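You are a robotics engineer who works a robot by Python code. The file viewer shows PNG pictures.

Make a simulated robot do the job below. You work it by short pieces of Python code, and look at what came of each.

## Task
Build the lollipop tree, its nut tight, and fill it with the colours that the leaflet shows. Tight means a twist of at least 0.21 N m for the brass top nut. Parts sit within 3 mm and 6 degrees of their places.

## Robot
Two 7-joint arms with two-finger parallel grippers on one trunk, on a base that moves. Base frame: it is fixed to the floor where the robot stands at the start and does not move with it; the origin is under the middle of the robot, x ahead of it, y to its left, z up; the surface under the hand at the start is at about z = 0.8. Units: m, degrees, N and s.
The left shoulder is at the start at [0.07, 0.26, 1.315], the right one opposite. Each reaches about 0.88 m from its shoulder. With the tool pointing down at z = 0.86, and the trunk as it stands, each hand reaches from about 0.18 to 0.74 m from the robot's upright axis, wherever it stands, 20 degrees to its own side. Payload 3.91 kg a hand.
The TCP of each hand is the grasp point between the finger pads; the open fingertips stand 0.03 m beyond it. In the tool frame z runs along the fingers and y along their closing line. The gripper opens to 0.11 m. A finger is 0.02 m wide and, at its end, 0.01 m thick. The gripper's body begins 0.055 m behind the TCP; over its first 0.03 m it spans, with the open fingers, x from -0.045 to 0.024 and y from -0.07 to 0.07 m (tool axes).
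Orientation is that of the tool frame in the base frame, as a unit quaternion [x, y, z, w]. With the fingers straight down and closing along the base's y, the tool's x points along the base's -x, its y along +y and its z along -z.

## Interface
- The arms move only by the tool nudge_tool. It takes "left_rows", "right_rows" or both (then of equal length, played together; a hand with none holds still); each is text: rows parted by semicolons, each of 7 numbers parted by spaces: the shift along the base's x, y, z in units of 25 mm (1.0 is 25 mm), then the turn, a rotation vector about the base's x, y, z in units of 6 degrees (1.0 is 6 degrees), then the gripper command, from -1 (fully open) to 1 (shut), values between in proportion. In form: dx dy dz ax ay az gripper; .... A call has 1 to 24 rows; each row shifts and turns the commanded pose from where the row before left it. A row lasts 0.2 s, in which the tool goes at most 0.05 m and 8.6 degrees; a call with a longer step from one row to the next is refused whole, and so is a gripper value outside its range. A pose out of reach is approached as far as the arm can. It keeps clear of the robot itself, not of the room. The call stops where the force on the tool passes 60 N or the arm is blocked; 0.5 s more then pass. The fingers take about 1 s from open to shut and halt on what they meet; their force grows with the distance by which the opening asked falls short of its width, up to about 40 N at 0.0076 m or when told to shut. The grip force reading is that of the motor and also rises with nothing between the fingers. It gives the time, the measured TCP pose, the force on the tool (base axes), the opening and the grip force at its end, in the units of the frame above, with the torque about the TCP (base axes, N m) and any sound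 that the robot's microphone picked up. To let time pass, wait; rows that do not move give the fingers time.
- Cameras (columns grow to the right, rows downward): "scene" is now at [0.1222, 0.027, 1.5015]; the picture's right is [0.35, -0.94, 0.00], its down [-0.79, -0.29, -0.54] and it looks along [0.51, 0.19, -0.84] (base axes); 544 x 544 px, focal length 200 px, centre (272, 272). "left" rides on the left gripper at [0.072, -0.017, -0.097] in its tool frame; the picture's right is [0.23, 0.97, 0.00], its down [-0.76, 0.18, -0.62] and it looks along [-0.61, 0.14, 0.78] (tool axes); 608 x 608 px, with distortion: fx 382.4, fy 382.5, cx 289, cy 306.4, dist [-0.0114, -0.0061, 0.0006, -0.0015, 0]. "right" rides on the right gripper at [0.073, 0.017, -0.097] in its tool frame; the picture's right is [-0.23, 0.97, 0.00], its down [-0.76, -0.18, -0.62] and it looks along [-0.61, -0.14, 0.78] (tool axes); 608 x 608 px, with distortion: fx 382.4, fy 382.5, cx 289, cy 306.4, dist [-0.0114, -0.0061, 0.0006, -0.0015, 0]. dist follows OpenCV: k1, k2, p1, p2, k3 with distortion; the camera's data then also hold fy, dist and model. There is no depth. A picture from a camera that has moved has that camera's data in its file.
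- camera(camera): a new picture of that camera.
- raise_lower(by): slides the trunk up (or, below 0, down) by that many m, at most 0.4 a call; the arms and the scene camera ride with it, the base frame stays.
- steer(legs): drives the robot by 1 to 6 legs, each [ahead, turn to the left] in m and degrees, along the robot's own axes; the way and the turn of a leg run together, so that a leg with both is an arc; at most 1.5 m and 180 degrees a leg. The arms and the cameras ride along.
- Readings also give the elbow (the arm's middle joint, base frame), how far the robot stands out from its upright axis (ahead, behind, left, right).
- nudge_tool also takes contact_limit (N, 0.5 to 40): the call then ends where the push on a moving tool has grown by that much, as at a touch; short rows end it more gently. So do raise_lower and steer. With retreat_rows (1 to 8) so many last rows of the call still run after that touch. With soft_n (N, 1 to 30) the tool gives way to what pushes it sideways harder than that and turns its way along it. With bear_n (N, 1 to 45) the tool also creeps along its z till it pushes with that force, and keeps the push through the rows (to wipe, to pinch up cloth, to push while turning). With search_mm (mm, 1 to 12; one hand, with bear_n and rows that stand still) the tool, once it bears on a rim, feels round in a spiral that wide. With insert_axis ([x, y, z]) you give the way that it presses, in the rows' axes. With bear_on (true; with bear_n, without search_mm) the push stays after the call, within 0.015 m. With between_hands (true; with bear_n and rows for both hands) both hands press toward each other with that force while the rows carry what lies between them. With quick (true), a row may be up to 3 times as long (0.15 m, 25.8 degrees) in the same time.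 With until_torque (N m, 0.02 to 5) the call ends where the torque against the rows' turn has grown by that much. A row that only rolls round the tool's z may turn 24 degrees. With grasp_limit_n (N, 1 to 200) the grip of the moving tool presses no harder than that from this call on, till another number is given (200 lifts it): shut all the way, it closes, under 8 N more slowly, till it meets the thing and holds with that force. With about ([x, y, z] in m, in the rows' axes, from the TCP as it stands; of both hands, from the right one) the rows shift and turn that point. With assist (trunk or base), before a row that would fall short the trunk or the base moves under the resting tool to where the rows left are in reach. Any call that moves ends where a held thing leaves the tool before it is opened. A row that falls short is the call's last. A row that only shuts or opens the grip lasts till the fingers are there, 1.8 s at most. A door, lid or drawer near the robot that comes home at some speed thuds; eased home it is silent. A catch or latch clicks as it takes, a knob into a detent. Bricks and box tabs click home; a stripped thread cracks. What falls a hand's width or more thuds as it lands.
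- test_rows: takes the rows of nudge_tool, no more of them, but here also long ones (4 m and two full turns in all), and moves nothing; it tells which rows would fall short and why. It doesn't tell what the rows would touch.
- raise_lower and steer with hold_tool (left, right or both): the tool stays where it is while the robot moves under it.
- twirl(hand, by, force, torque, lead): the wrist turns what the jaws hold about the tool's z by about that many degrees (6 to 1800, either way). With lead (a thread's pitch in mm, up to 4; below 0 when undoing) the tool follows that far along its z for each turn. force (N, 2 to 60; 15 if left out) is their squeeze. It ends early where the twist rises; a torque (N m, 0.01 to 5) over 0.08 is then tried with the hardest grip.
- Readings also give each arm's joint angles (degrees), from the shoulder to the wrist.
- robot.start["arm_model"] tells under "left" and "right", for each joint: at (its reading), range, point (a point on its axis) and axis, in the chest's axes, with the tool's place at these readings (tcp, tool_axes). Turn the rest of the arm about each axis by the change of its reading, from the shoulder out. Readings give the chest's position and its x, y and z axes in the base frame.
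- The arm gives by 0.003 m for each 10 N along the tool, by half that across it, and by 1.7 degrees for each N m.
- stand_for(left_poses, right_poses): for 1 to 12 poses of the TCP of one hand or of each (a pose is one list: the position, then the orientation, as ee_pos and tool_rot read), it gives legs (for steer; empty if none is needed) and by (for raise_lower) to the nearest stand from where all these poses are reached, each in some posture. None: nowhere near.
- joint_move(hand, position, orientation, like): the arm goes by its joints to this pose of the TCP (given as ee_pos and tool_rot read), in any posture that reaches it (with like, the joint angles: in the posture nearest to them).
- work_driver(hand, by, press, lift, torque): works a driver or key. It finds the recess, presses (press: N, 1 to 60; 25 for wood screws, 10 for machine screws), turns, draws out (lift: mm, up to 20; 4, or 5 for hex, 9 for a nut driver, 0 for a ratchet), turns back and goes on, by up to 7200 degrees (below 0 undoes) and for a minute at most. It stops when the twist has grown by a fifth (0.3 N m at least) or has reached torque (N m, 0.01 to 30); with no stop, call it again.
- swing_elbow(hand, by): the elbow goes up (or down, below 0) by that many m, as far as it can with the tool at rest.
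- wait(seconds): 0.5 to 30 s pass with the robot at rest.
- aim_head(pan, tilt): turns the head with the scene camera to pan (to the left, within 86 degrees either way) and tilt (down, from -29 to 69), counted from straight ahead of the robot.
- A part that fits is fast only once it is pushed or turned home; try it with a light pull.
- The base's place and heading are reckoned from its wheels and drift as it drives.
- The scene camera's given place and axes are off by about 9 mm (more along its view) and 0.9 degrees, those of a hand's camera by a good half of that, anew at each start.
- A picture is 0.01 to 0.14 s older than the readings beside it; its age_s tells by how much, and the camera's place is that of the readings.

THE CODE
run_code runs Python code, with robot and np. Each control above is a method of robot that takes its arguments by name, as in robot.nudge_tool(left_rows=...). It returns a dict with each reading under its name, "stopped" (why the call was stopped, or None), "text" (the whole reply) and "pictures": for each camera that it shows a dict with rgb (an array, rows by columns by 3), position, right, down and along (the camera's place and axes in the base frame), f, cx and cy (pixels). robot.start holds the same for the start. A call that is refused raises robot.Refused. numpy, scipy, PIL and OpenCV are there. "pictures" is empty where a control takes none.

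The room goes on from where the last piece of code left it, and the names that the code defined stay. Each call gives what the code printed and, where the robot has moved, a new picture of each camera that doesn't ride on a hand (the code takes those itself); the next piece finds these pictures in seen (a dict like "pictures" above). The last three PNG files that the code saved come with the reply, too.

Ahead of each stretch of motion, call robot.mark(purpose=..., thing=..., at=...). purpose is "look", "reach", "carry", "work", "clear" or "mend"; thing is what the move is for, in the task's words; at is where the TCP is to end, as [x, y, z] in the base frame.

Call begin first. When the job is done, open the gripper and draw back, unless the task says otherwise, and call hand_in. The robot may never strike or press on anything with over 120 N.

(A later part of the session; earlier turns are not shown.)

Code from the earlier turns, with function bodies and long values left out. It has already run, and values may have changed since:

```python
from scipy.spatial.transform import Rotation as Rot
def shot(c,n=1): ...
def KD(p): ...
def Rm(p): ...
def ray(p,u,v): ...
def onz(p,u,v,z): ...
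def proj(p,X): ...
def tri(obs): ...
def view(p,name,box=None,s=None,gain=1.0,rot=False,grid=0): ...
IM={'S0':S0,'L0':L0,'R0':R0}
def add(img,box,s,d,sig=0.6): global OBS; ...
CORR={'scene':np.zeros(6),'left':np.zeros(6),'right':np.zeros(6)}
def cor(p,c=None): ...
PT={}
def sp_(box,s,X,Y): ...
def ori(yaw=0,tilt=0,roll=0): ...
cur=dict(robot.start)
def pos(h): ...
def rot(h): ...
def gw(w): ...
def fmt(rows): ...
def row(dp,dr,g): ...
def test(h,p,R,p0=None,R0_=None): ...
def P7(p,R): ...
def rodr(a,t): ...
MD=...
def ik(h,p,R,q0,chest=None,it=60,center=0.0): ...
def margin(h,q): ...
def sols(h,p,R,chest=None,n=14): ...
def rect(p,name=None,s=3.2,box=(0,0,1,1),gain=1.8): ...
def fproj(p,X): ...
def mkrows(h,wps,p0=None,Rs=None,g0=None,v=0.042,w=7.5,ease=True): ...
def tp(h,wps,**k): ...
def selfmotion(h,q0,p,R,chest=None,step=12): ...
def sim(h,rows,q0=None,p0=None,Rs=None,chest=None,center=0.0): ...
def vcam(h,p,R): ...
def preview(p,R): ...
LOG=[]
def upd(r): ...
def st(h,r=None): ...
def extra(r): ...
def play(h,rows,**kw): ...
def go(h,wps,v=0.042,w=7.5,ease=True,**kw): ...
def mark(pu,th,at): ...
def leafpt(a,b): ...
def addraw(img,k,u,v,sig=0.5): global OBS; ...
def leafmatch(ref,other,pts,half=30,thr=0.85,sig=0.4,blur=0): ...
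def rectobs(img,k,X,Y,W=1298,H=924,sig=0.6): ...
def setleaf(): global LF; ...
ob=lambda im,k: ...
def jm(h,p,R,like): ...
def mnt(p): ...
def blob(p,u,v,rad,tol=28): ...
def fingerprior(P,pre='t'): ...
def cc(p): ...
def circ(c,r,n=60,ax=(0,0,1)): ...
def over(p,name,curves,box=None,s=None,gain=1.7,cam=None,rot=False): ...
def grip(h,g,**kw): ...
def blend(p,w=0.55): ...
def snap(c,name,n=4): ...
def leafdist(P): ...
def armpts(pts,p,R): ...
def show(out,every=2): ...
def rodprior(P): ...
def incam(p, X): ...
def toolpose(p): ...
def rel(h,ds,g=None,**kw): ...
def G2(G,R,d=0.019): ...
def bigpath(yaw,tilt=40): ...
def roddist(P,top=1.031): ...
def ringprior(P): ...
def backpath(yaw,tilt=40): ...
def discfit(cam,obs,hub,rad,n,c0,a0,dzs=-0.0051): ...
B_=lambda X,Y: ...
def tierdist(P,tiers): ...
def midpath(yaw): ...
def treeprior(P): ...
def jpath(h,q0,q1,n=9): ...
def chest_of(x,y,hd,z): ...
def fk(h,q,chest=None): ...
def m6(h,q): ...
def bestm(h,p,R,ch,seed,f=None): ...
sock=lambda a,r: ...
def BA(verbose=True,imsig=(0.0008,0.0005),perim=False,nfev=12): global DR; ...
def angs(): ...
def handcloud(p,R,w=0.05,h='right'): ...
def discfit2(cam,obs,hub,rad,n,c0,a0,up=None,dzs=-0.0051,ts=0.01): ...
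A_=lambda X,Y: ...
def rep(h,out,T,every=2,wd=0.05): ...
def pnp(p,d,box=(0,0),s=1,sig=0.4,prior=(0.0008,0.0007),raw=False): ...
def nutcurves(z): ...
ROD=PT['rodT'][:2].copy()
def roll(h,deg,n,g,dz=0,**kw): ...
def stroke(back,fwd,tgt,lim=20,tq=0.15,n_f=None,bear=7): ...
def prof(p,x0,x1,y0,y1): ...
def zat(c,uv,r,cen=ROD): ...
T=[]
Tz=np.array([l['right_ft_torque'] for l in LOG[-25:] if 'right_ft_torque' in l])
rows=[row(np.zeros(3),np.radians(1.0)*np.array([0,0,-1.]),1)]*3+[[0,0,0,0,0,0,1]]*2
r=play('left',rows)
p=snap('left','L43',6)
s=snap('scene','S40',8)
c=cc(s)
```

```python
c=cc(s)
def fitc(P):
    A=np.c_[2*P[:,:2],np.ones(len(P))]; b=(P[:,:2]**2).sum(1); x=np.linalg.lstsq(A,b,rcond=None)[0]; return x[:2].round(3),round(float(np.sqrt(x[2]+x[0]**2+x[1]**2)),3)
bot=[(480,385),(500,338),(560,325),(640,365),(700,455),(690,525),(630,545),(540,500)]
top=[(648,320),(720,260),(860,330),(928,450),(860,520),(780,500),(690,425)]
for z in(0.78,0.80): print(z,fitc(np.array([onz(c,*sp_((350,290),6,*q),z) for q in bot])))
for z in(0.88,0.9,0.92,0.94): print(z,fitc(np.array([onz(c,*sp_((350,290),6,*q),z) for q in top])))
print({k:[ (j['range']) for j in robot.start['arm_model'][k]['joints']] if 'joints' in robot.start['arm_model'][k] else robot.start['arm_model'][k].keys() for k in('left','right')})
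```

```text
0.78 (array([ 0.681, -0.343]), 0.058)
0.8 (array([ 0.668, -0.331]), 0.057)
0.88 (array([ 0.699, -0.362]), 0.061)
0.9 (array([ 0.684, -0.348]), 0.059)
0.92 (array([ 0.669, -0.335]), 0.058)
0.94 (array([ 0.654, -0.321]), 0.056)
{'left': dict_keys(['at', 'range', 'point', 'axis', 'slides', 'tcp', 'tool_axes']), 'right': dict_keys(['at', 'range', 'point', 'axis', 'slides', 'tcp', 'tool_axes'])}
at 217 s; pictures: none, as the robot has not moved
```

```python
print(MD['right']['lim'].tolist()); print(MD['left']['lim'].tolist())
T4=[(0.102,0.855,0.883),(0.072,0.92,0.947),(0.042,0.985,1.013),(0.014,0.8,1.037)]
def chaikin(P,n=2):
    P=np.array(P,float)
    for _ in range(n):
        Q=[P[0]]
        for i in range(len(P)-1):
            a,b=P[i],P[i+1]
            if i>0: Q.append(.75*a+.25*b)
            if i<len(P)-2: Q.append(.25*a+.75*b)
        Q.append(P[-1]); P=np.array(Q)
    return P
Lp=(0.42,0.39,1.16); LR=ori(-63,35)
wl=[((0.563,0.106,1.095),rot('left'),gw(0.05)),((0.545,0.15,1.135),ori(-155,3),gw(0.07)),((0.48,0.28,1.165),ori(-105,18),-1),(Lp,LR,-1)]
rowsL=mkrows('left',wl,g0=gw(0.042)); print(len(rowsL)); out=sim('left',rowsL); rep('left',out,T4,wd=0.11)
print(robot.test_rows(left_rows=fmt(rowsL))['text'])
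c=vcam('left',Lp,LR); print(c['position'].round(3),{k:fproj(c,PT[k][None])[0].round(0) for k in('B0','B1','B2','B3','B4','B5','S0','l00','l40','l42')})
```

```text
[[-66.0, 170.0], [-23.0, 147.0], [-147.0, 147.0], [2.0, 144.0], [-84.0, 84.0], [-115.0, 115.0], [-172.0, 172.0]]
[[-66.0, 170.0], [-23.0, 147.0], [-147.0, 147.0], [2.0, 144.0], [-84.0, 84.0], [-115.0, 115.0], [-172.0, 172.0]]
18
[0.563 0.106 1.067] [ 114.   -9. -122.   97.  -52.   20.    6.] elb [0.46 0.29 1.45] leaf arm 0.293 hand 0.213 tree arm 0.100 hand 0.027 0.0001
[0.554 0.127 1.114] [ 119.   -4. -118.  101.  -55.   24.   14.] elb [0.45 0.32 1.49] leaf arm 0.287 hand 0.194 tree arm 0.147 hand 0.051 0.0001
[0.54  0.161 1.137] [ 120.    3. -116.  106.  -57.   26.   27.] elb [0.43 0.36 1.5 ] leaf arm 0.265 hand 0.169 tree arm 0.177 hand 0.070 0.0002
[0.521 0.198 1.146] [ 119.   13. -114.  111.  -57.   27.   38.] elb [0.42 0.42 1.49] leaf arm 0.234 hand 0.148 tree arm 0.201 hand 0.085 0.0
[0.503 0.235 1.155] [ 119.   22. -113.  116.  -56.   27.   49.] elb [0.39 0.48 1.48] leaf arm 0.208 hand 0.139 tree arm 0.232 hand 0.114 0.0
[0.484 0.272 1.163] [ 120.   32. -113.  120.  -56.   28.   60.] elb [0.35 0.53 1.47] leaf arm 0.190 hand 0.139 tree arm 0.268 hand 0.153 0.0
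[0.464 0.309 1.164] [ 120.   44. -113.  126.  -54.   25.   68.] elb [0.3  0.58 1.45] leaf arm 0.176 hand 0.107 tree arm 0.299 hand 0.189 0.0
[0.445 0.345 1.162] [ 120.   56. -114.  130.  -52.   22.   75.] elb [0.23 0.63 1.42] leaf arm 0.174 hand 0.075 tree arm 0.332 hand 0.230 0.0
[0.425 0.381 1.16 ] [ 121.   68. -114.  134.  -52.   19.   81.] elb [0.16 0.65 1.39] leaf arm 0.180 hand 0.067 tree arm 0.367 hand 0.275 0.0
[0.42 0.39 1.16] [ 121.   71. -115.  134.  -52.   18.   82.] elb [0.15 0.66 1.38] leaf arm 0.182 hand 0.068 tree arm 0.376 hand 0.286 0.0001
every row is in reach
[0.338 0.492 1.202] {'B0': array([333., 194.]), 'B1': array([338., 153.]), 'B2': array([273., 120.]), 'B3': array([215., 141.]), 'B4': array([228., 184.]), 'B5': array([281., 205.]), 'S0': array([287., 260.]), 'l00': array([155., 201.]), 'l40': array([255., 236.]), 'l42': array([238., 252.])}
at 217 s; pictures: scene
```

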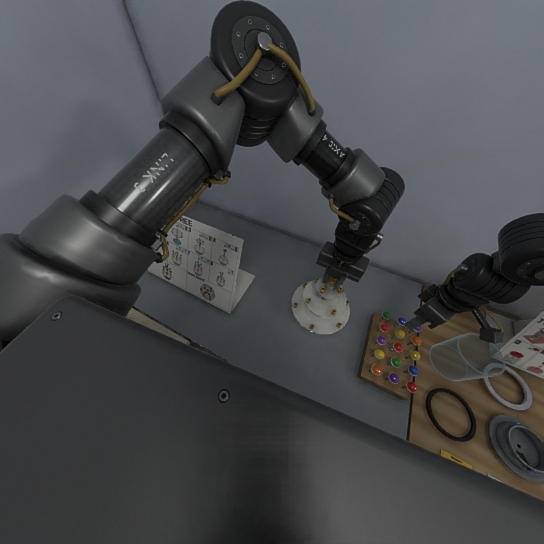

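```python
print('corner',onz(cc(s),195,200,0.8).round(2))
D=0.019; LS=0.068
JOBS=[('B4','l30',69,69),('B5','l31',100,129),('B0','l21',160,189),('B1','l22',215,249),('B2','l02',280,309),('B3','l10',340,369),
      ('M1','l11',340,324),('M0','l32',280,234),('M3','l40',190,144),('M2','l00',100,54),('S2','l01',80,99),('S0','l42',160,219),('S1','l20',280,339)]
def slerpyaw(P,y0,y1,a=0.12,b=0.9):
    P=np.array(P); d=np.r_[0,np.cumsum(np.linalg.norm(np.diff(P,axis=0),axis=1))]; t=np.clip((d/d[-1]-a)/(b-a),0,1); return y0+(y1-y0)*t
def via(A,Bp,rmin):
    """xy points from A to B that stay rmin from the rod"""
    A=np.array(A[:2]);Bp=np.array(Bp[:2]); a0=np.arctan2(*(A-ROD)[::-1]); a1=np.arctan2(*(Bp-ROD)[::-1]); da=(a1-a0+np.pi)%(2*np.pi)-np.pi
    out=[]
    for t in np.linspace(0,1,9)[1:-1]:
        q=A+t*(Bp-A); r=np.linalg.norm(q-ROD)
        out.append(q)
    rr=[np.linalg.norm(q-ROD) for q in out]
    if min(rr)>=min(rmin,np.linalg.norm(Bp-ROD),np.linalg.norm(A-ROD))-1e-3: return []
    rA,rB=np.linalg.norm(A-ROD),np.linalg.norm(Bp-ROD); s_=np.sign(da)
    t0=a0+s_*np.arccos(min(1,rmin/rA)); t1=a0+da-s_*np.arccos(min(1,rmin/rB))
    if rB<rmin: t1=a0+da-s_*0.35
    if rA<rmin: t0=a0+s_*0.35
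    n=max(1,int(np.ceil(abs(t1-t0)/0.6))+1) if (t1-t0)*s_>0.15 else 1
    ts=np.linspace(t0,t1,n) if n>1 else [(t0+t1)/2]
    return [ROD+rmin*np.array([np.cos(t),np.sin(t)]) for t in ts]
q=np.array(cur['right_joint angles']); p=pos('right'); R=rot('right'); y=69
for k,l,yp,ys in JOBS:
    Pk=PT[l]+[0,0,D]; S=PT[k]+[0,0,LS+D+0.008]; zt=max(S[2]+0.01,1.05 if k in('B0','B1','B2','B3') else 0)
    for nm,P,y0,y1 in(('to '+l,[p,[*p[:2],max(p[2],zt)],[*Pk[:2],0.97],Pk],y,yp),('to '+k,[Pk,Pk+[0,0,.1]]+[[*v,zt] for v in via(Pk,S,0.1)]+[[*S[:2],zt],S,S-[0,0,.025]],yp,ys)):
        P=chaikin(P); Y=slerpyaw(P,y0,y1)
        rows=mkrows('right',[(a,ori(b)) for a,b in zip(P[1:],Y[1:])],p0=p,Rs=R); out=sim('right',rows,q0=q,p0=p,Rs=R)
        Q=np.array([o[0] for o in out]); q,e,pts,p,R=out[-1]
        print(nm,len(rows),'err %.4f'%max(o[1] for o in out),q.round(0),'min j2 %.0f j5 %.0f j3 %.0f'%(Q[:,1].min(),Q[:,4].min(),Q[:,2].min()),'elb',pts[3].round(2))
    y=ys
```

```text
corner [0.75 0.99 0.8 ]
to l30 5 err 0.0001 [  87.   32. -120.  108.  -61.  -12.  110.] min j2 32 j5 -69 j3 -120 elb [ 0.61 -0.3   1.28]
to B4 7 err 0.0002 [  91.   13. -114.  115.  -68.   -9.  137.] min j2 13 j5 -69 j3 -119 elb [ 0.62 -0.17  1.31]
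to l31 8 err 0.0001 [  88.   38. -123.  109.  -58.  -12.   73.] min j2 13 j5 -69 j3 -123 elb [ 0.6  -0.34  1.29]
to B5 8 err 0.0002 [  93.   12. -118.   97.  -63.    0.   60.] min j2 12 j5 -66 j3 -122 elb [ 0.62 -0.17  1.33]
to l21 9 err 0.0001 [  89.   39. -127.  118.  -56.  -17.   20.] min j2 13 j5 -66 j3 -127 elb [ 0.6  -0.35  1.3 ]
to B0 13 err 0.0002 [  94.   -2. -123.   76.  -58.   12.   -4.] min j2 -2 j5 -65 j3 -127 elb [ 0.6  -0.08  1.33]
to l22 12 err 0.0002 [  94.   44. -135.  119.  -50.  -16.  -43.] min j2 -1 j5 -62 j3 -135 elb [ 0.59 -0.38  1.32]
to B1 16 err 0.0002 [  96.  -14. -126.   74.  -55.   15.  -53.] min j2 -14 j5 -60 j3 -135 elb [ 0.56 -0.02  1.34]
to l02 14 err 0.0001 [  91.   45. -140.  134.  -49.  -31.  -98.] min j2 -13 j5 -58 j3 -141 elb [ 0.58 -0.39  1.3 ]
to B2 15 err 0.0113 [ 108.  -22. -139.   96.  -34.   12.  -88.] min j2 -22 j5 -55 j3 -146 elb [0.53 0.02 1.4 ]
to l10 11 err 0.0001 [  97.   21. -146.  126.  -40.  -22. -143.] min j2 -21 j5 -40 j3 -146 elb [ 0.62 -0.24  1.34]
to B3 10 err 0.0002 [ 105.  -11. -133.  114.  -43.   -3. -146.] min j2 -11 j5 -44 j3 -146 elb [ 0.57 -0.04  1.39]
to l11 11 err 0.0002 [  97.   31. -146.  127.  -41.  -23. -152.] min j2 -10 j5 -44 j3 -146 elb [ 0.61 -0.31  1.33]
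to M1 12 err 0.0001 [ 112.  -11. -127.  105.  -46.   11. -106.] min j2 -11 j5 -47 j3 -146 elb [ 0.56 -0.04  1.44]
to l32 12 err 0.0001 [ 100.   37. -146.  110.  -40.   -7. -109.] min j2 -10 j5 -46 j3 -146 elb [ 0.6  -0.34  1.35]
to M0 14 err 0.0001 [ 104.   -6. -121.   87.  -58.   15.  -35.] min j2 -6 j5 -59 j3 -146 elb [ 0.58 -0.06  1.39]
to l40 10 err 0.0001 [  92.   27. -129.   99.  -52.   -4.  -15.] min j2 -6 j5 -59 j3 -129 elb [ 0.62 -0.27  1.31]
to M3 9 err 0.0001 [ 100.    8. -114.   98.  -67.    7.   50.] min j2 8 j5 -68 j3 -128 elb [ 0.61 -0.15  1.37]
to l00 9 err 0.0001 [  82.   30. -123.  134.  -66.  -30.  104.] min j2 9 j5 -69 j3 -123 elb [ 0.61 -0.29  1.25]
to M2 9 err 0.0002 [ 103.    7. -115.  116.  -63.    1.  158.] min j2 7 j5 -69 j3 -123 elb [ 0.61 -0.14  1.39]
to l01 11 err 0.0002 [  85.   38. -130.  135.  -59.  -31.  114.] min j2 7 j5 -66 j3 -130 elb [ 0.6  -0.35  1.27]
to S2 11 err 0.0032 [ 122.   -0. -132.  111.  -42.   17.  112.] min j2 -0 j5 -63 j3 -146 elb [ 0.56 -0.11  1.5 ]
to l42 12 err 0.0001 [ 100.   34. -146.  101.  -39.   -0.    8.] min j2 1 j5 -43 j3 -146 elb [ 0.61 -0.32  1.35]
to S0 12 err 0.0001 [ 119.   -4. -128.   99.  -46.   22.  -11.] min j2 -4 j5 -47 j3 -146 elb [ 0.56 -0.08  1.48]
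to l20 11 err 0.0002 [  99.   21. -146.  118.  -38.  -14.  -89.] min j2 -4 j5 -47 j3 -146 elb [ 0.62 -0.24  1.35]
to S1 11 err 0.0002 [ 122.   -6. -128.  109.  -42.   18. -122.] min j2 -6 j5 -43 j3 -146 elb [ 0.54 -0.07  1.5 ]
at 217 s; pictures: none, as the robot has not moved
```

```python
Lp=(0.42,0.39,1.17); LR=ori(-63,36)
mark('clear','brass top nut',Lp)
grip('left',gw(0.042))
wl=[((0.563,0.106,1.09),rot('left'),gw(0.05)),((0.545,0.15,1.135),ori(-155,3),gw(0.07)),((0.48,0.28,1.17),ori(-105,18),-1),(Lp,LR,-1)]
go('left',wl)
p=snap('left','L44',8); view(p,'a.png',s=2,gain=1.2)
over(p,'b.png',[circ(PT[k],.0055,12) for k in PT if k[0] in 'BMS' and len(k)==2]+[PT[k] for k in PT if k[0]=='l' and len(k)==3],box=(130,70,370,310),s=5,gain=1.4)
```

```text
left t 218.7 p [0.5631 0.1061 1.0457] z [-0.006  0.004 -1.   ] y [ 0.084 -0.996 -0.004] F [-0.7, -0.2, -0.1] T [0.0, 0.05, 0.02] w 0.042 ff 0.0 q [112.0, -9.9, -123.2, 96.5, -51.3, 18.0, 5.6] elb [0.4689, 0.2855, 1.4411] STOP: None
  >> left joints allow a turn about the tool's z of: [140.0, -170.0]
left t 222.7 p [0.4209 0.3899 1.168 ] z [ 0.265 -0.522 -0.811] y [0.895 0.447 0.005] F [-0.7, -0.3, -0.9] T [-0.01, 0.0, 0.01] w 0.1079 ff 0.1 q [121.9, 71.8, -113.4, 134.4, -51.9, 19.8, 82.3] elb [0.1449, 0.6557, 1.3825] STOP: None
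  >> left joints allow a turn about the tool's z of: [250.0, -90.0]
at 223 s; pictures: scene, a.png, b.png
```

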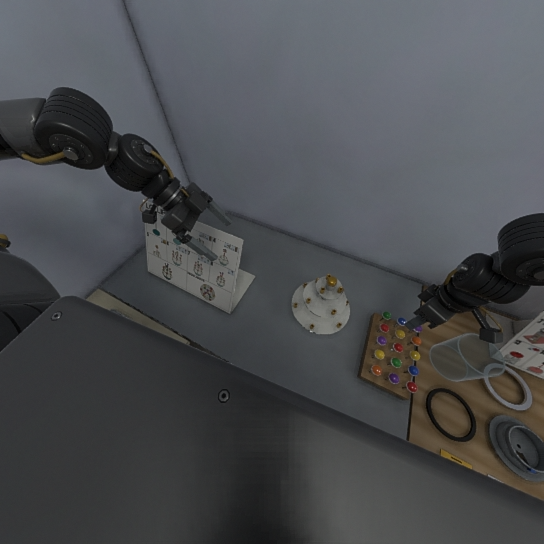

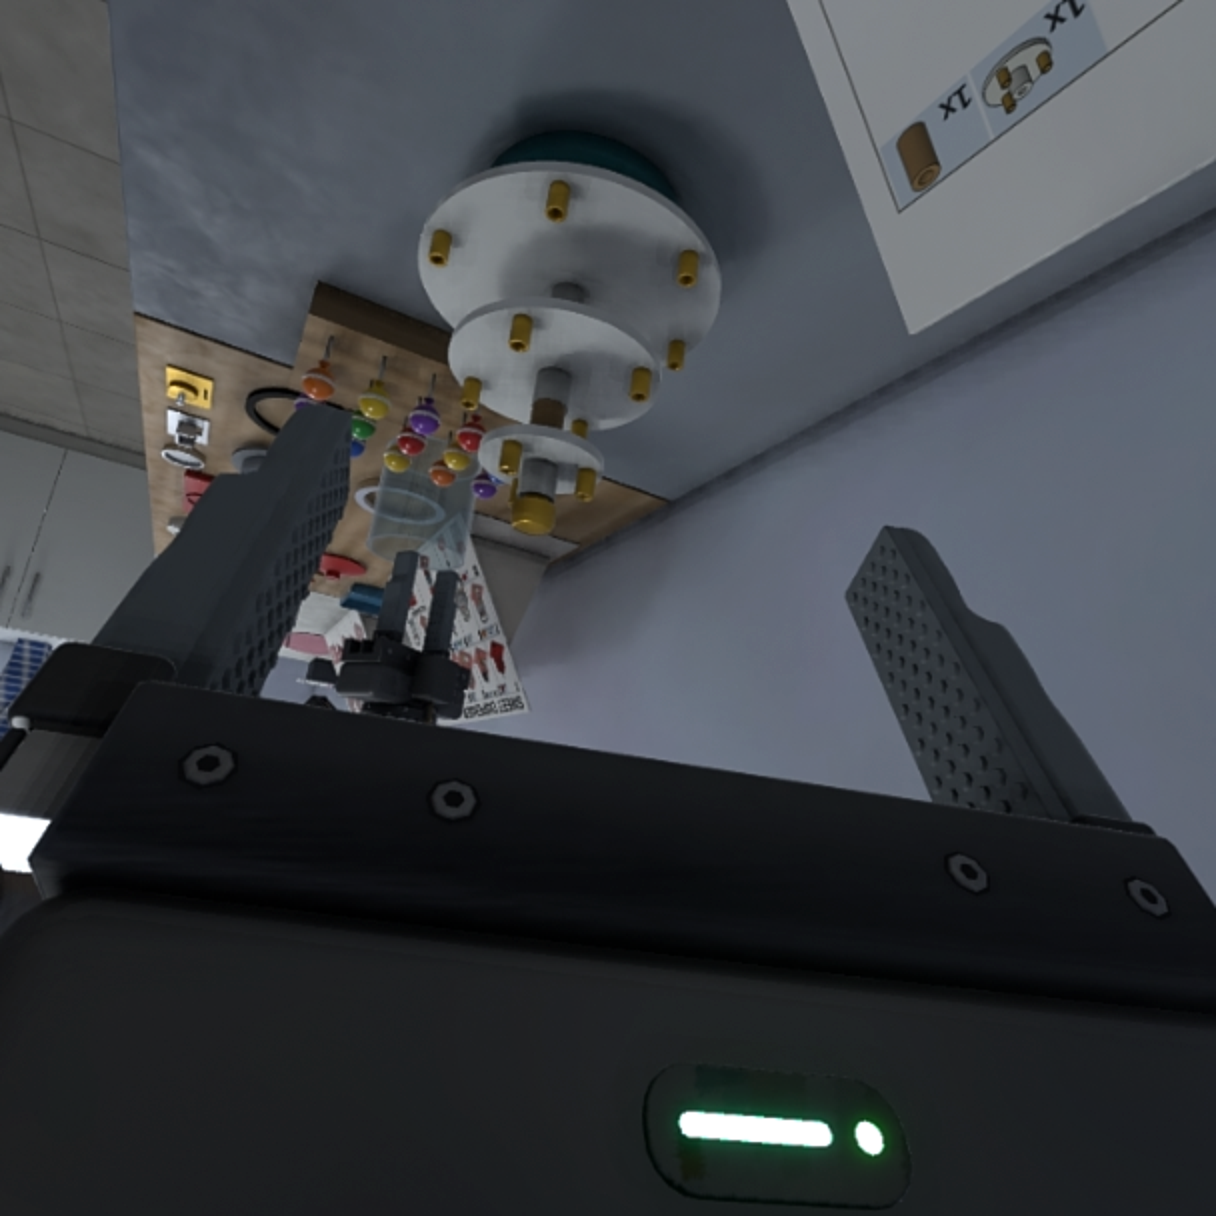

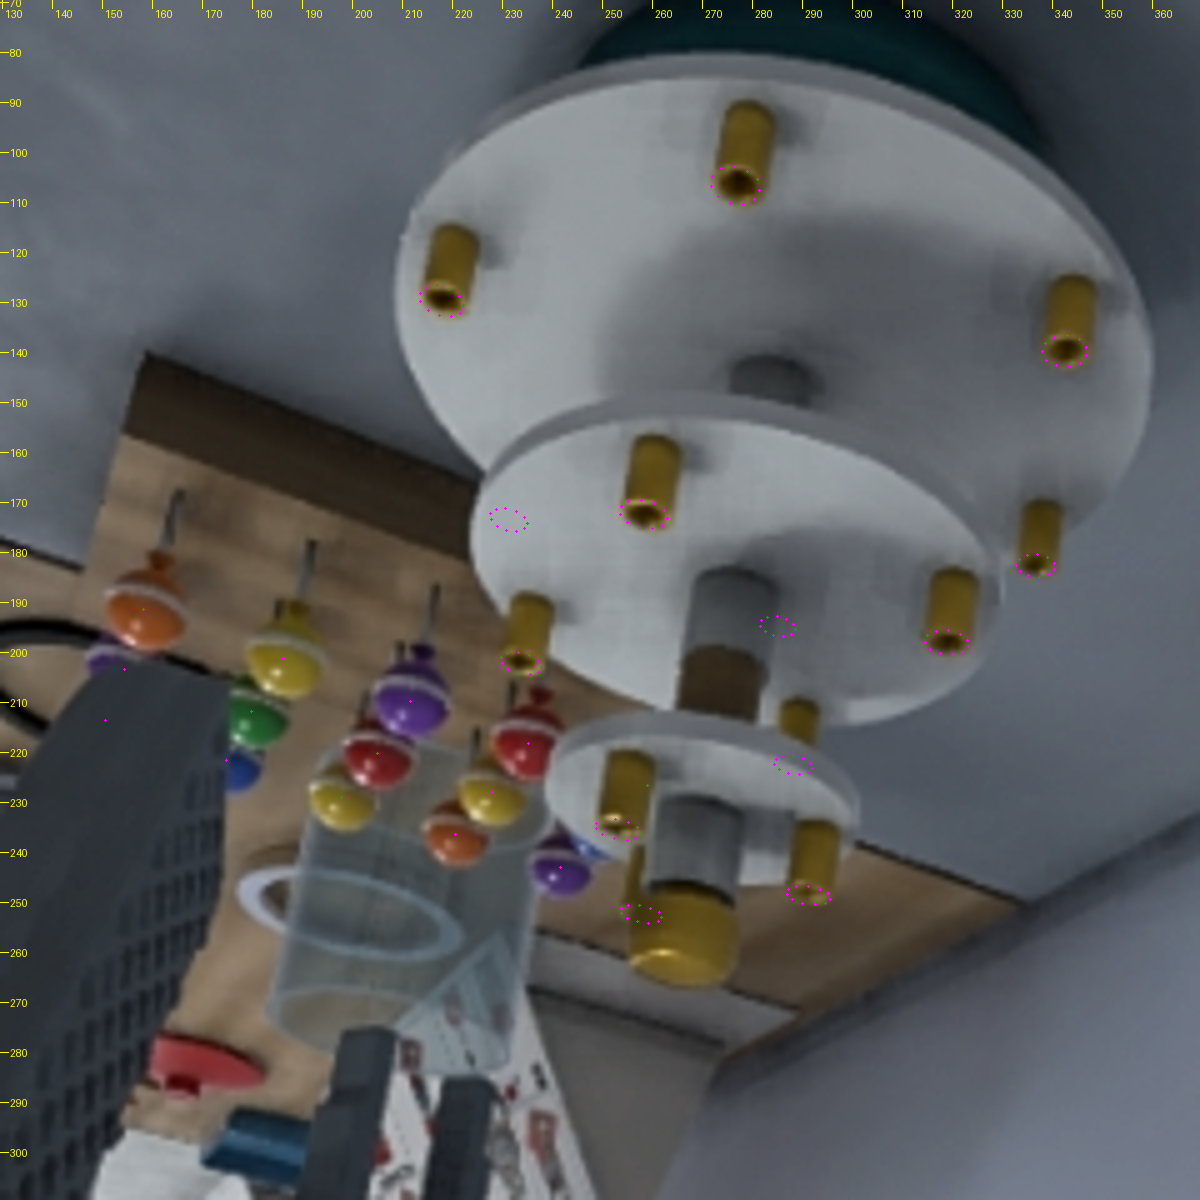

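```python
print(PT['nutT'],PT['rodB'],PT['foot'],PT['blkFLb'],PT['blkNLb'])
view(IM['L44'],'a.png',box=(240,215,300,275),s=16,gain=2.2,grid=10)
best=[]
for k,p in IM.items():
    if k in('TL','TR') or 'name' not in p: continue
    try:
        c=cc(p); X=PT['nutT']; d=X-c['position']
        if d@c['along']<0.05: continue
        uv=fproj(c,X[None])[0]
        if 20<uv[0]<590 and 10<uv[1]<(340 if p['name']!='scene' else 540): best.append((k,round(np.linalg.norm(d),3),round(np.degrees(np.arcsin(-d[2]/np.linalg.norm(d)))),uv.round(0).tolist()))
    except Exception as e: pass
print(best)
```

```text
[0.6083 0.5427 0.8194] [0.5632 0.1062 0.8231] [0.5519 0.3956 0.8025] [ 0.6709 -0.0649  0.802 ] [ 0.4461 -0.1046  0.802 ]
[('S0', np.float64(0.995), 44, [205.0, 241.0]), ('L0', np.float64(0.478), 57, [408.0, 238.0]), ('L1', np.float64(0.526), 34, [259.0, 250.0]), ('L2', np.float64(0.506), 13, [475.0, 317.0]), ('S1', np.float64(0.997), 44, [205.0, 241.0]), ('L10', np.float64(0.331), 17, [478.0, 284.0]), ('L11', np.float64(0.292), 10, [507.0, 338.0]), ('L12', np.float64(0.309), 18, [499.0, 278.0]), ('L23', np.float64(0.54), 33, [360.0, 276.0]), ('L24', np.float64(0.518), 28, [263.0, 315.0]), ('S2', np.float64(0.997), 44, [205.0, 241.0]), ('S3', np.float64(0.93), 49, [238.0, 250.0]), ('L29', np.float64(0.484), 19, [540.0, 265.0]), ('R3', np.float64(0.591), 36, [287.0, 294.0]), ('R6', np.float64(0.64), 31, [374.0, 272.0]), ('R7', np.float64(0.598), 23, [387.0, 323.0]), ('L32', np.float64(0.214), 67, [300.0, 195.0]), ('L33', np.float64(0.147), 55, [310.0, 275.0]), ('L34', np.float64(0.542), 43, [310.0, 277.0]), ('S39', np.float64(0.926), 49, [237.0, 249.0]), ('S40', np.float64(0.929), 49, [238.0, 249.0])]
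at 223 s; pictures: a.png
```

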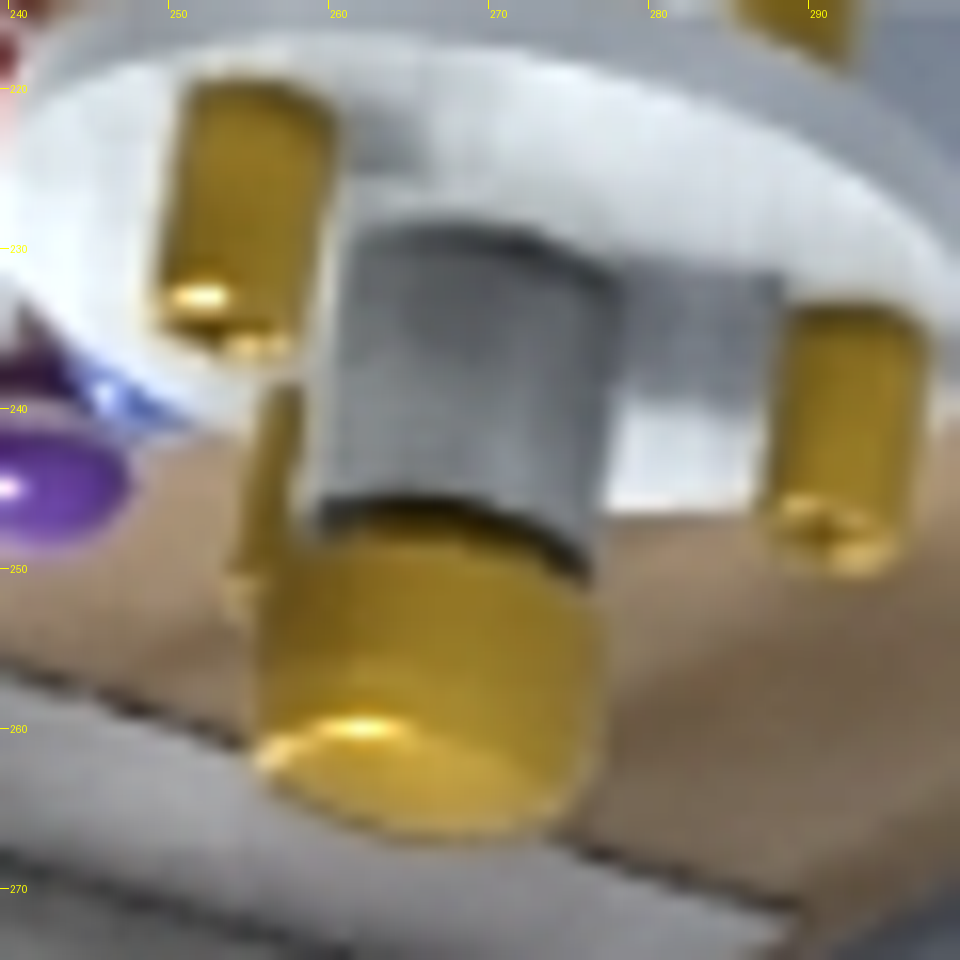

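```python
def nutc(c): return [circ(c,.0115,24),circ(c-[0,0,.0045],.0138,24),circ(c-[0,0,.015],.0138,24),circ(c-[0,0,.0194],.007,12)]
over(IM['L10'],'a.png',nutc(PT['nutT']),box=(448,244,508,304),s=14,gain=2.0)
view(IM['L12'],'b.png',box=(469,238,529,298),s=14,gain=2.0,grid=10)
```

```text
at 223 s; pictures: a.png, b.png
```

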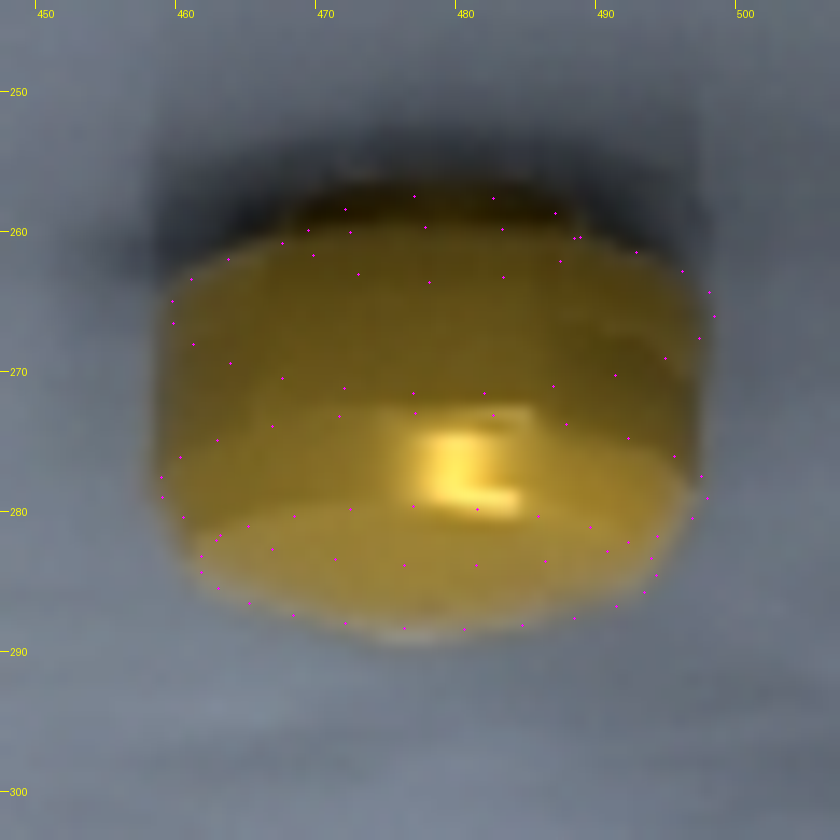

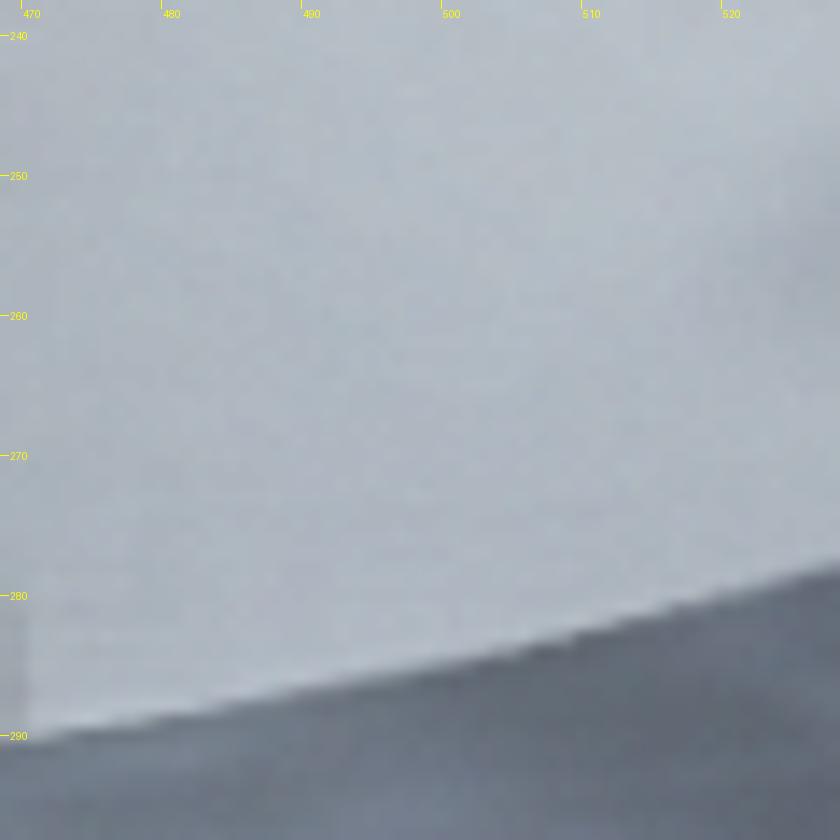

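```python
pnp(IM['L44'],{'B2':(737,182),'B3':(443,296),'B1':(1066,349),'B0':(1035,564),'M1':(645,512),'M0':(948,640),'M2':(520,660),'S0':(809,893)},box=(130,70),s=5)
LC=cc(IM['L44'])
P0=np.mean([l['right_ee_pos'] for l in LOG[-16:] if 'right_ee_pos' in l],0); print(P0)
CMD={'p':P0,'R':rot('right')}
def rgo(wps,v=0.042,w=7.5,rows=None,**kw):
    if rows is None: rows=mkrows('right',wps,p0=CMD['p'],Rs=CMD['R'],v=v,w=w)
    assert len(rows)<=24,len(rows)
    r=play('right',rows,**kw)
    for q in rows:
        CMD['p']=CMD['p']+np.array(q[:3])*.025; CMD['R']=Rot.from_rotvec(np.radians(np.array(q[3:6])*6))*CMD['R']
    return r
l='l30'; Pk=PT[l]+[0,0,D]
mark('reach','red lollipop',Pk)
rgo([(Pk+[0,0,0.075],ori(69),gw(0.038)),(Pk+[0,0,0.035],ori(69),gw(0.038))],v=0.035)
p=snap('right','R10',5)
def lolc(C): return [circ(C,.0145,36),C]
over(p,'a.png',[x for k in PT if k[0]=='l' and len(k)==3 for x in lolc(PT[k])],box=(100,0,480,380),s=3,gain=1.3)
print(toolpose(p)[0],CMD['p'])
```

```text
pnp shift [ 0.1 -0.3  0.4] res {} n 8
[ 0.6009 -0.1274  1.0296]
right t 224.4 p [ 0.6069 -0.1003  0.9331] z [ 0.003 -0.001 -1.   ] y [-0.934  0.356 -0.003] F [-0.6, 0.0, -1.2] T [0.02, -0.01, 0.01] w 0.0376 ff 0.0 q [91.6, 32.8, -118.9, 113.1, -63.5, -9.5, 113.6] elb [0.6133, -0.3083, 1.3072] STOP: None
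  >> right joints allow a turn about the tool's z of: [60.0, -290.0]
[ 0.6064 -0.1003  0.9334] [ 0.6065 -0.1     0.9341]
at 224 s; pictures: scene, a.png
```

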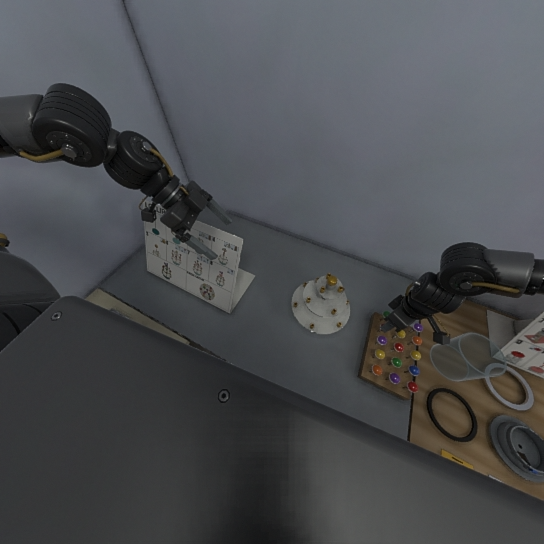

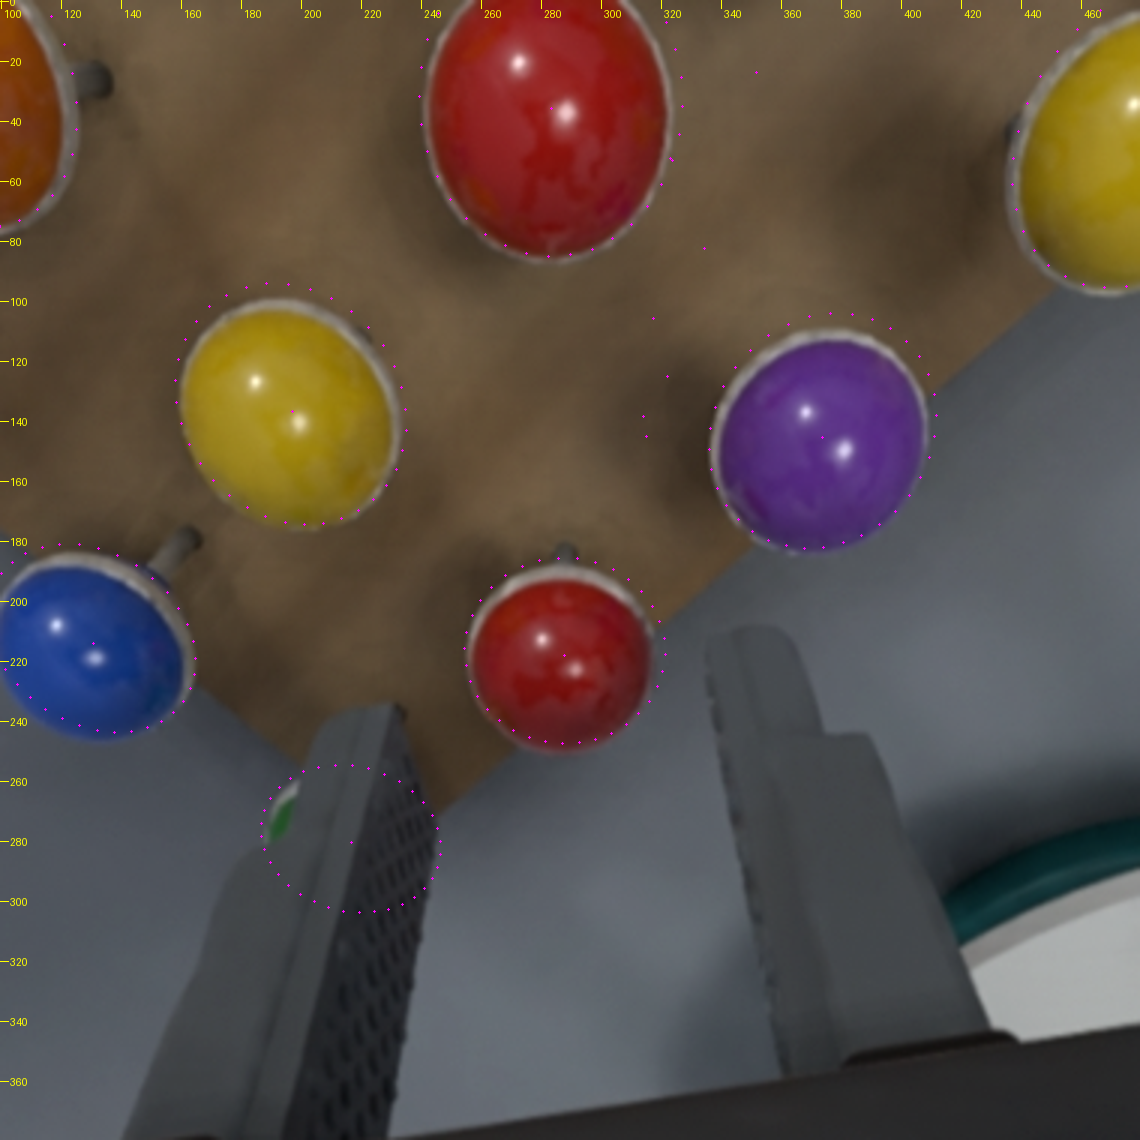

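```python
d=rot('right').apply([-0.0007,-0.0004,0])
mark('reach','red lollipop',Pk+d)
rgo([(Pk+d,ori(69),gw(0.037))],v=0.02)
grip('right',1,grasp_limit_n=25)
p=snap('right','R11',5); view(p,'a.png',box=(200,130,380,330),s=5,gain=1.3,grid=10)
mark('carry','red lollipop',Pk+d+[0,0,0.095])
rgo([(Pk+d+[0,0,0.03],None,1)],v=0.012)
p=snap('right','R12',5); view(p,'b.png',box=(200,130,380,330),s=5,gain=1.3,grid=10)
q=snap('left','L45',6); view(q,'c.png',box=(170,180,290,300),s=8,gain=1.6,grid=10)
```

```text
right t 225.5 p [ 0.6068 -0.0993  0.8981] z [ 0.003 -0.001 -1.   ] y [-0.934  0.356 -0.003] F [-0.7, 0.6, 0.0] T [-0.01, 0.02, 0.01] w 0.0376 ff 0.0 q [87.0, 31.9, -119.6, 108.8, -61.1, -12.2, 110.4] elb [0.6135, -0.3039, 1.2802] STOP: None
  >> right joints allow a turn about the tool's z of: [60.0, -290.0]
right t 226.5 p [ 0.6069 -0.0991  0.8981] z [ 0.004 -0.002 -1.   ] y [-0.934  0.356 -0.004] F [-0.5, -0.5, 0.7] T [0.04, -0.02, 0.0] w 0.0255 ff 22.8 q [87.0, 31.9, -119.5, 108.8, -61.1, -12.1, 110.4] elb [0.6135, -0.3039, 1.2802] STOP: None
  >> right joints allow a turn about the tool's z of: [60.0, -290.0]
right t 227.7 p [ 0.6074 -0.1005  0.9294] z [ 0.004 -0.002 -1.   ] y [-0.935  0.355 -0.004] F [-0.3, -0.1, -0.9] T [0.03, -0.01, 0.0] w 0.0253 ff 23.7 q [90.5, 32.8, -118.0, 112.3, -64.1, -9.9, 113.0] elb [0.6166, -0.3076, 1.3005] STOP: None
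  >> right joints allow a turn about the tool's z of: [60.0, -290.0]
at 228 s; pictures: scene, a.png, b.png, c.png
```

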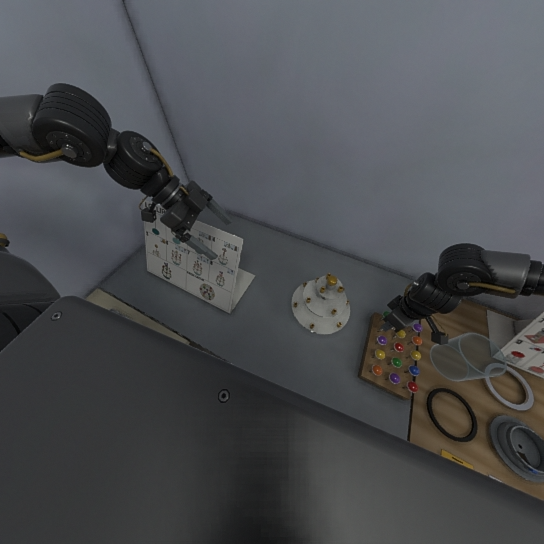

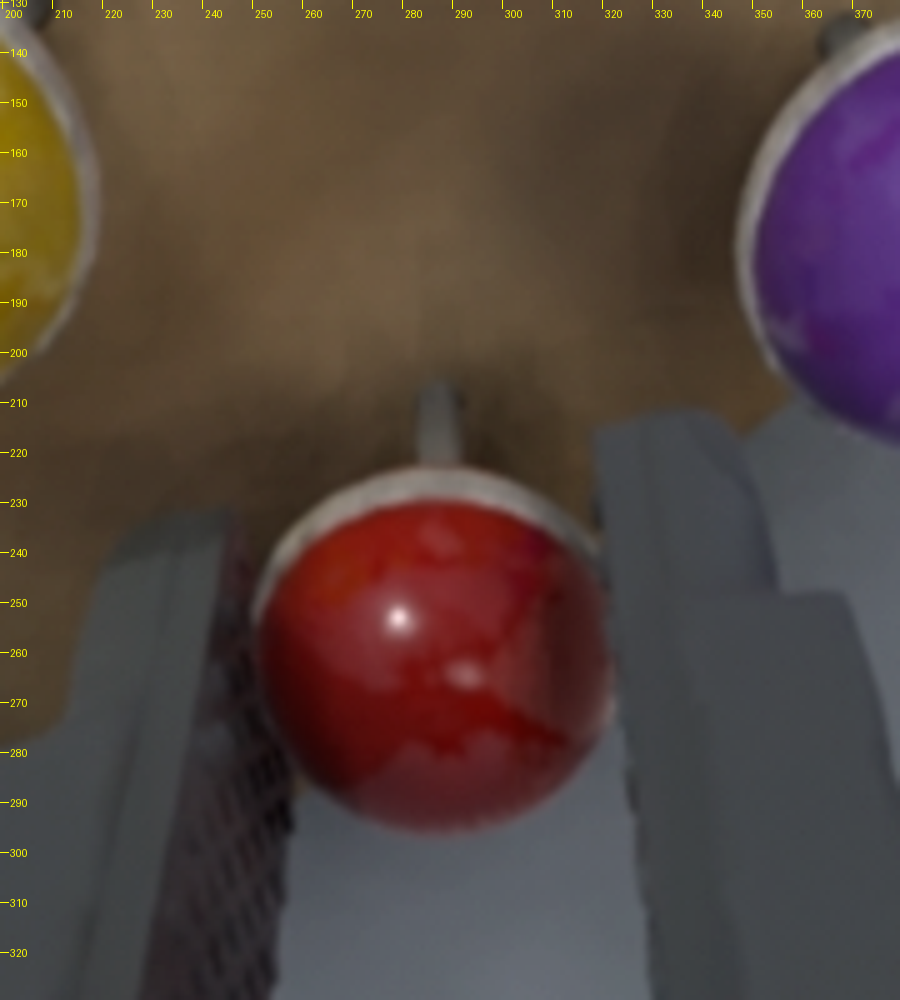

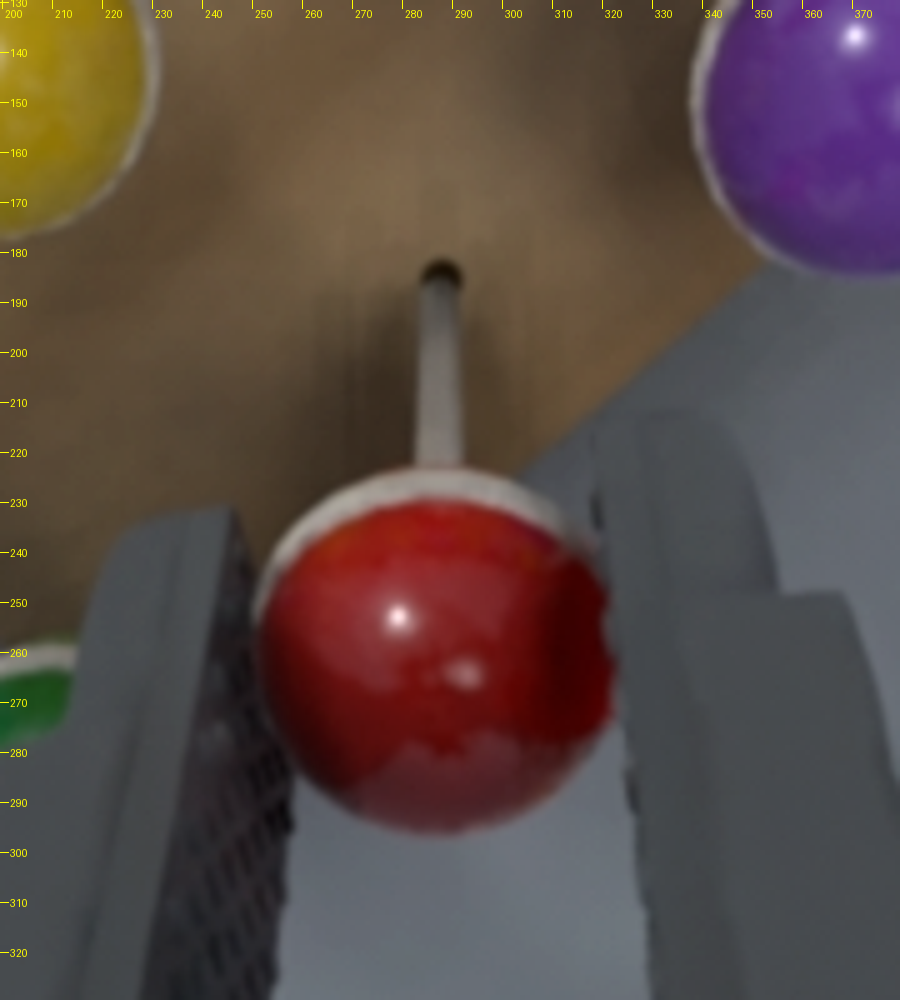

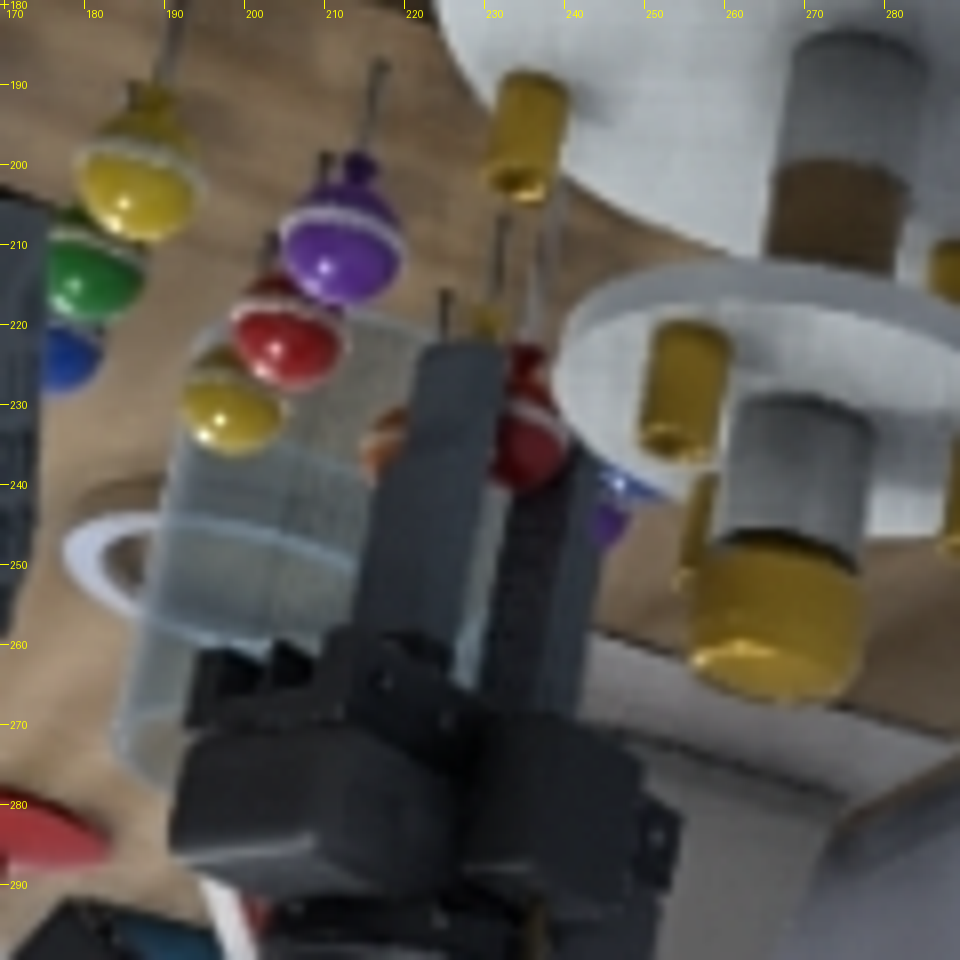

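```python
TC=cor(IM['TR'])
def onplane_tool(u,v,ax,val):
    d=ray(TC,u,v); o=TC['position']; return o+d*(val-o[ax])/d[ax]
print('tip if x=0',onplane_tool(287.5,186,0,0.0),'ball',onplane_tool(286.5,259,0,0.0))
LS=0.077
S=PT['B4']+[0,0,LS+D+0.012]
mark('carry','red lollipop',S)
P=chaikin([CMD['p'],[*CMD['p'][:2],1.015],[*S[:2],1.02],S])
rgo([(a,ori(69),1) for a in P[1:]],v=0.036)
p=snap('right','R13',6)
over(p,'a.png',[circ(PT[k],.0058,24) for k in PT if k[0] in 'BMS' and len(k)==2],s=2,gain=1.3)
over(p,'b.png',[circ(PT[k],.0058,24) for k in PT if k[0] in 'BMS' and len(k)==2],box=(240,140,340,240),s=10,gain=1.5)
q=snap('left','L46',6); view(q,'c.png',box=(170,150,290,270),s=8,gain=1.6,grid=10)
```

```text
tip if x=0 [ 0.     -0.0001  0.09  ] ball [ 0.     -0.0001  0.0187]
right t 230.0 p [0.5308 0.021  0.9899] z [ 0.003 -0.001 -1.   ] y [-0.934  0.356 -0.003] F [-0.7, -0.4, -0.3] T [0.0, -0.01, 0.0] w 0.0253 ff 23.5 q [95.3, 13.0, -111.8, 118.9, -69.5, -5.3, 139.9] elb [0.6216, -0.1754, 1.3411] STOP: None
  >> right joints allow a turn about the tool's z of: [30.0, -310.0]
at 230 s; pictures: scene, a.png, b.png, c.png
```

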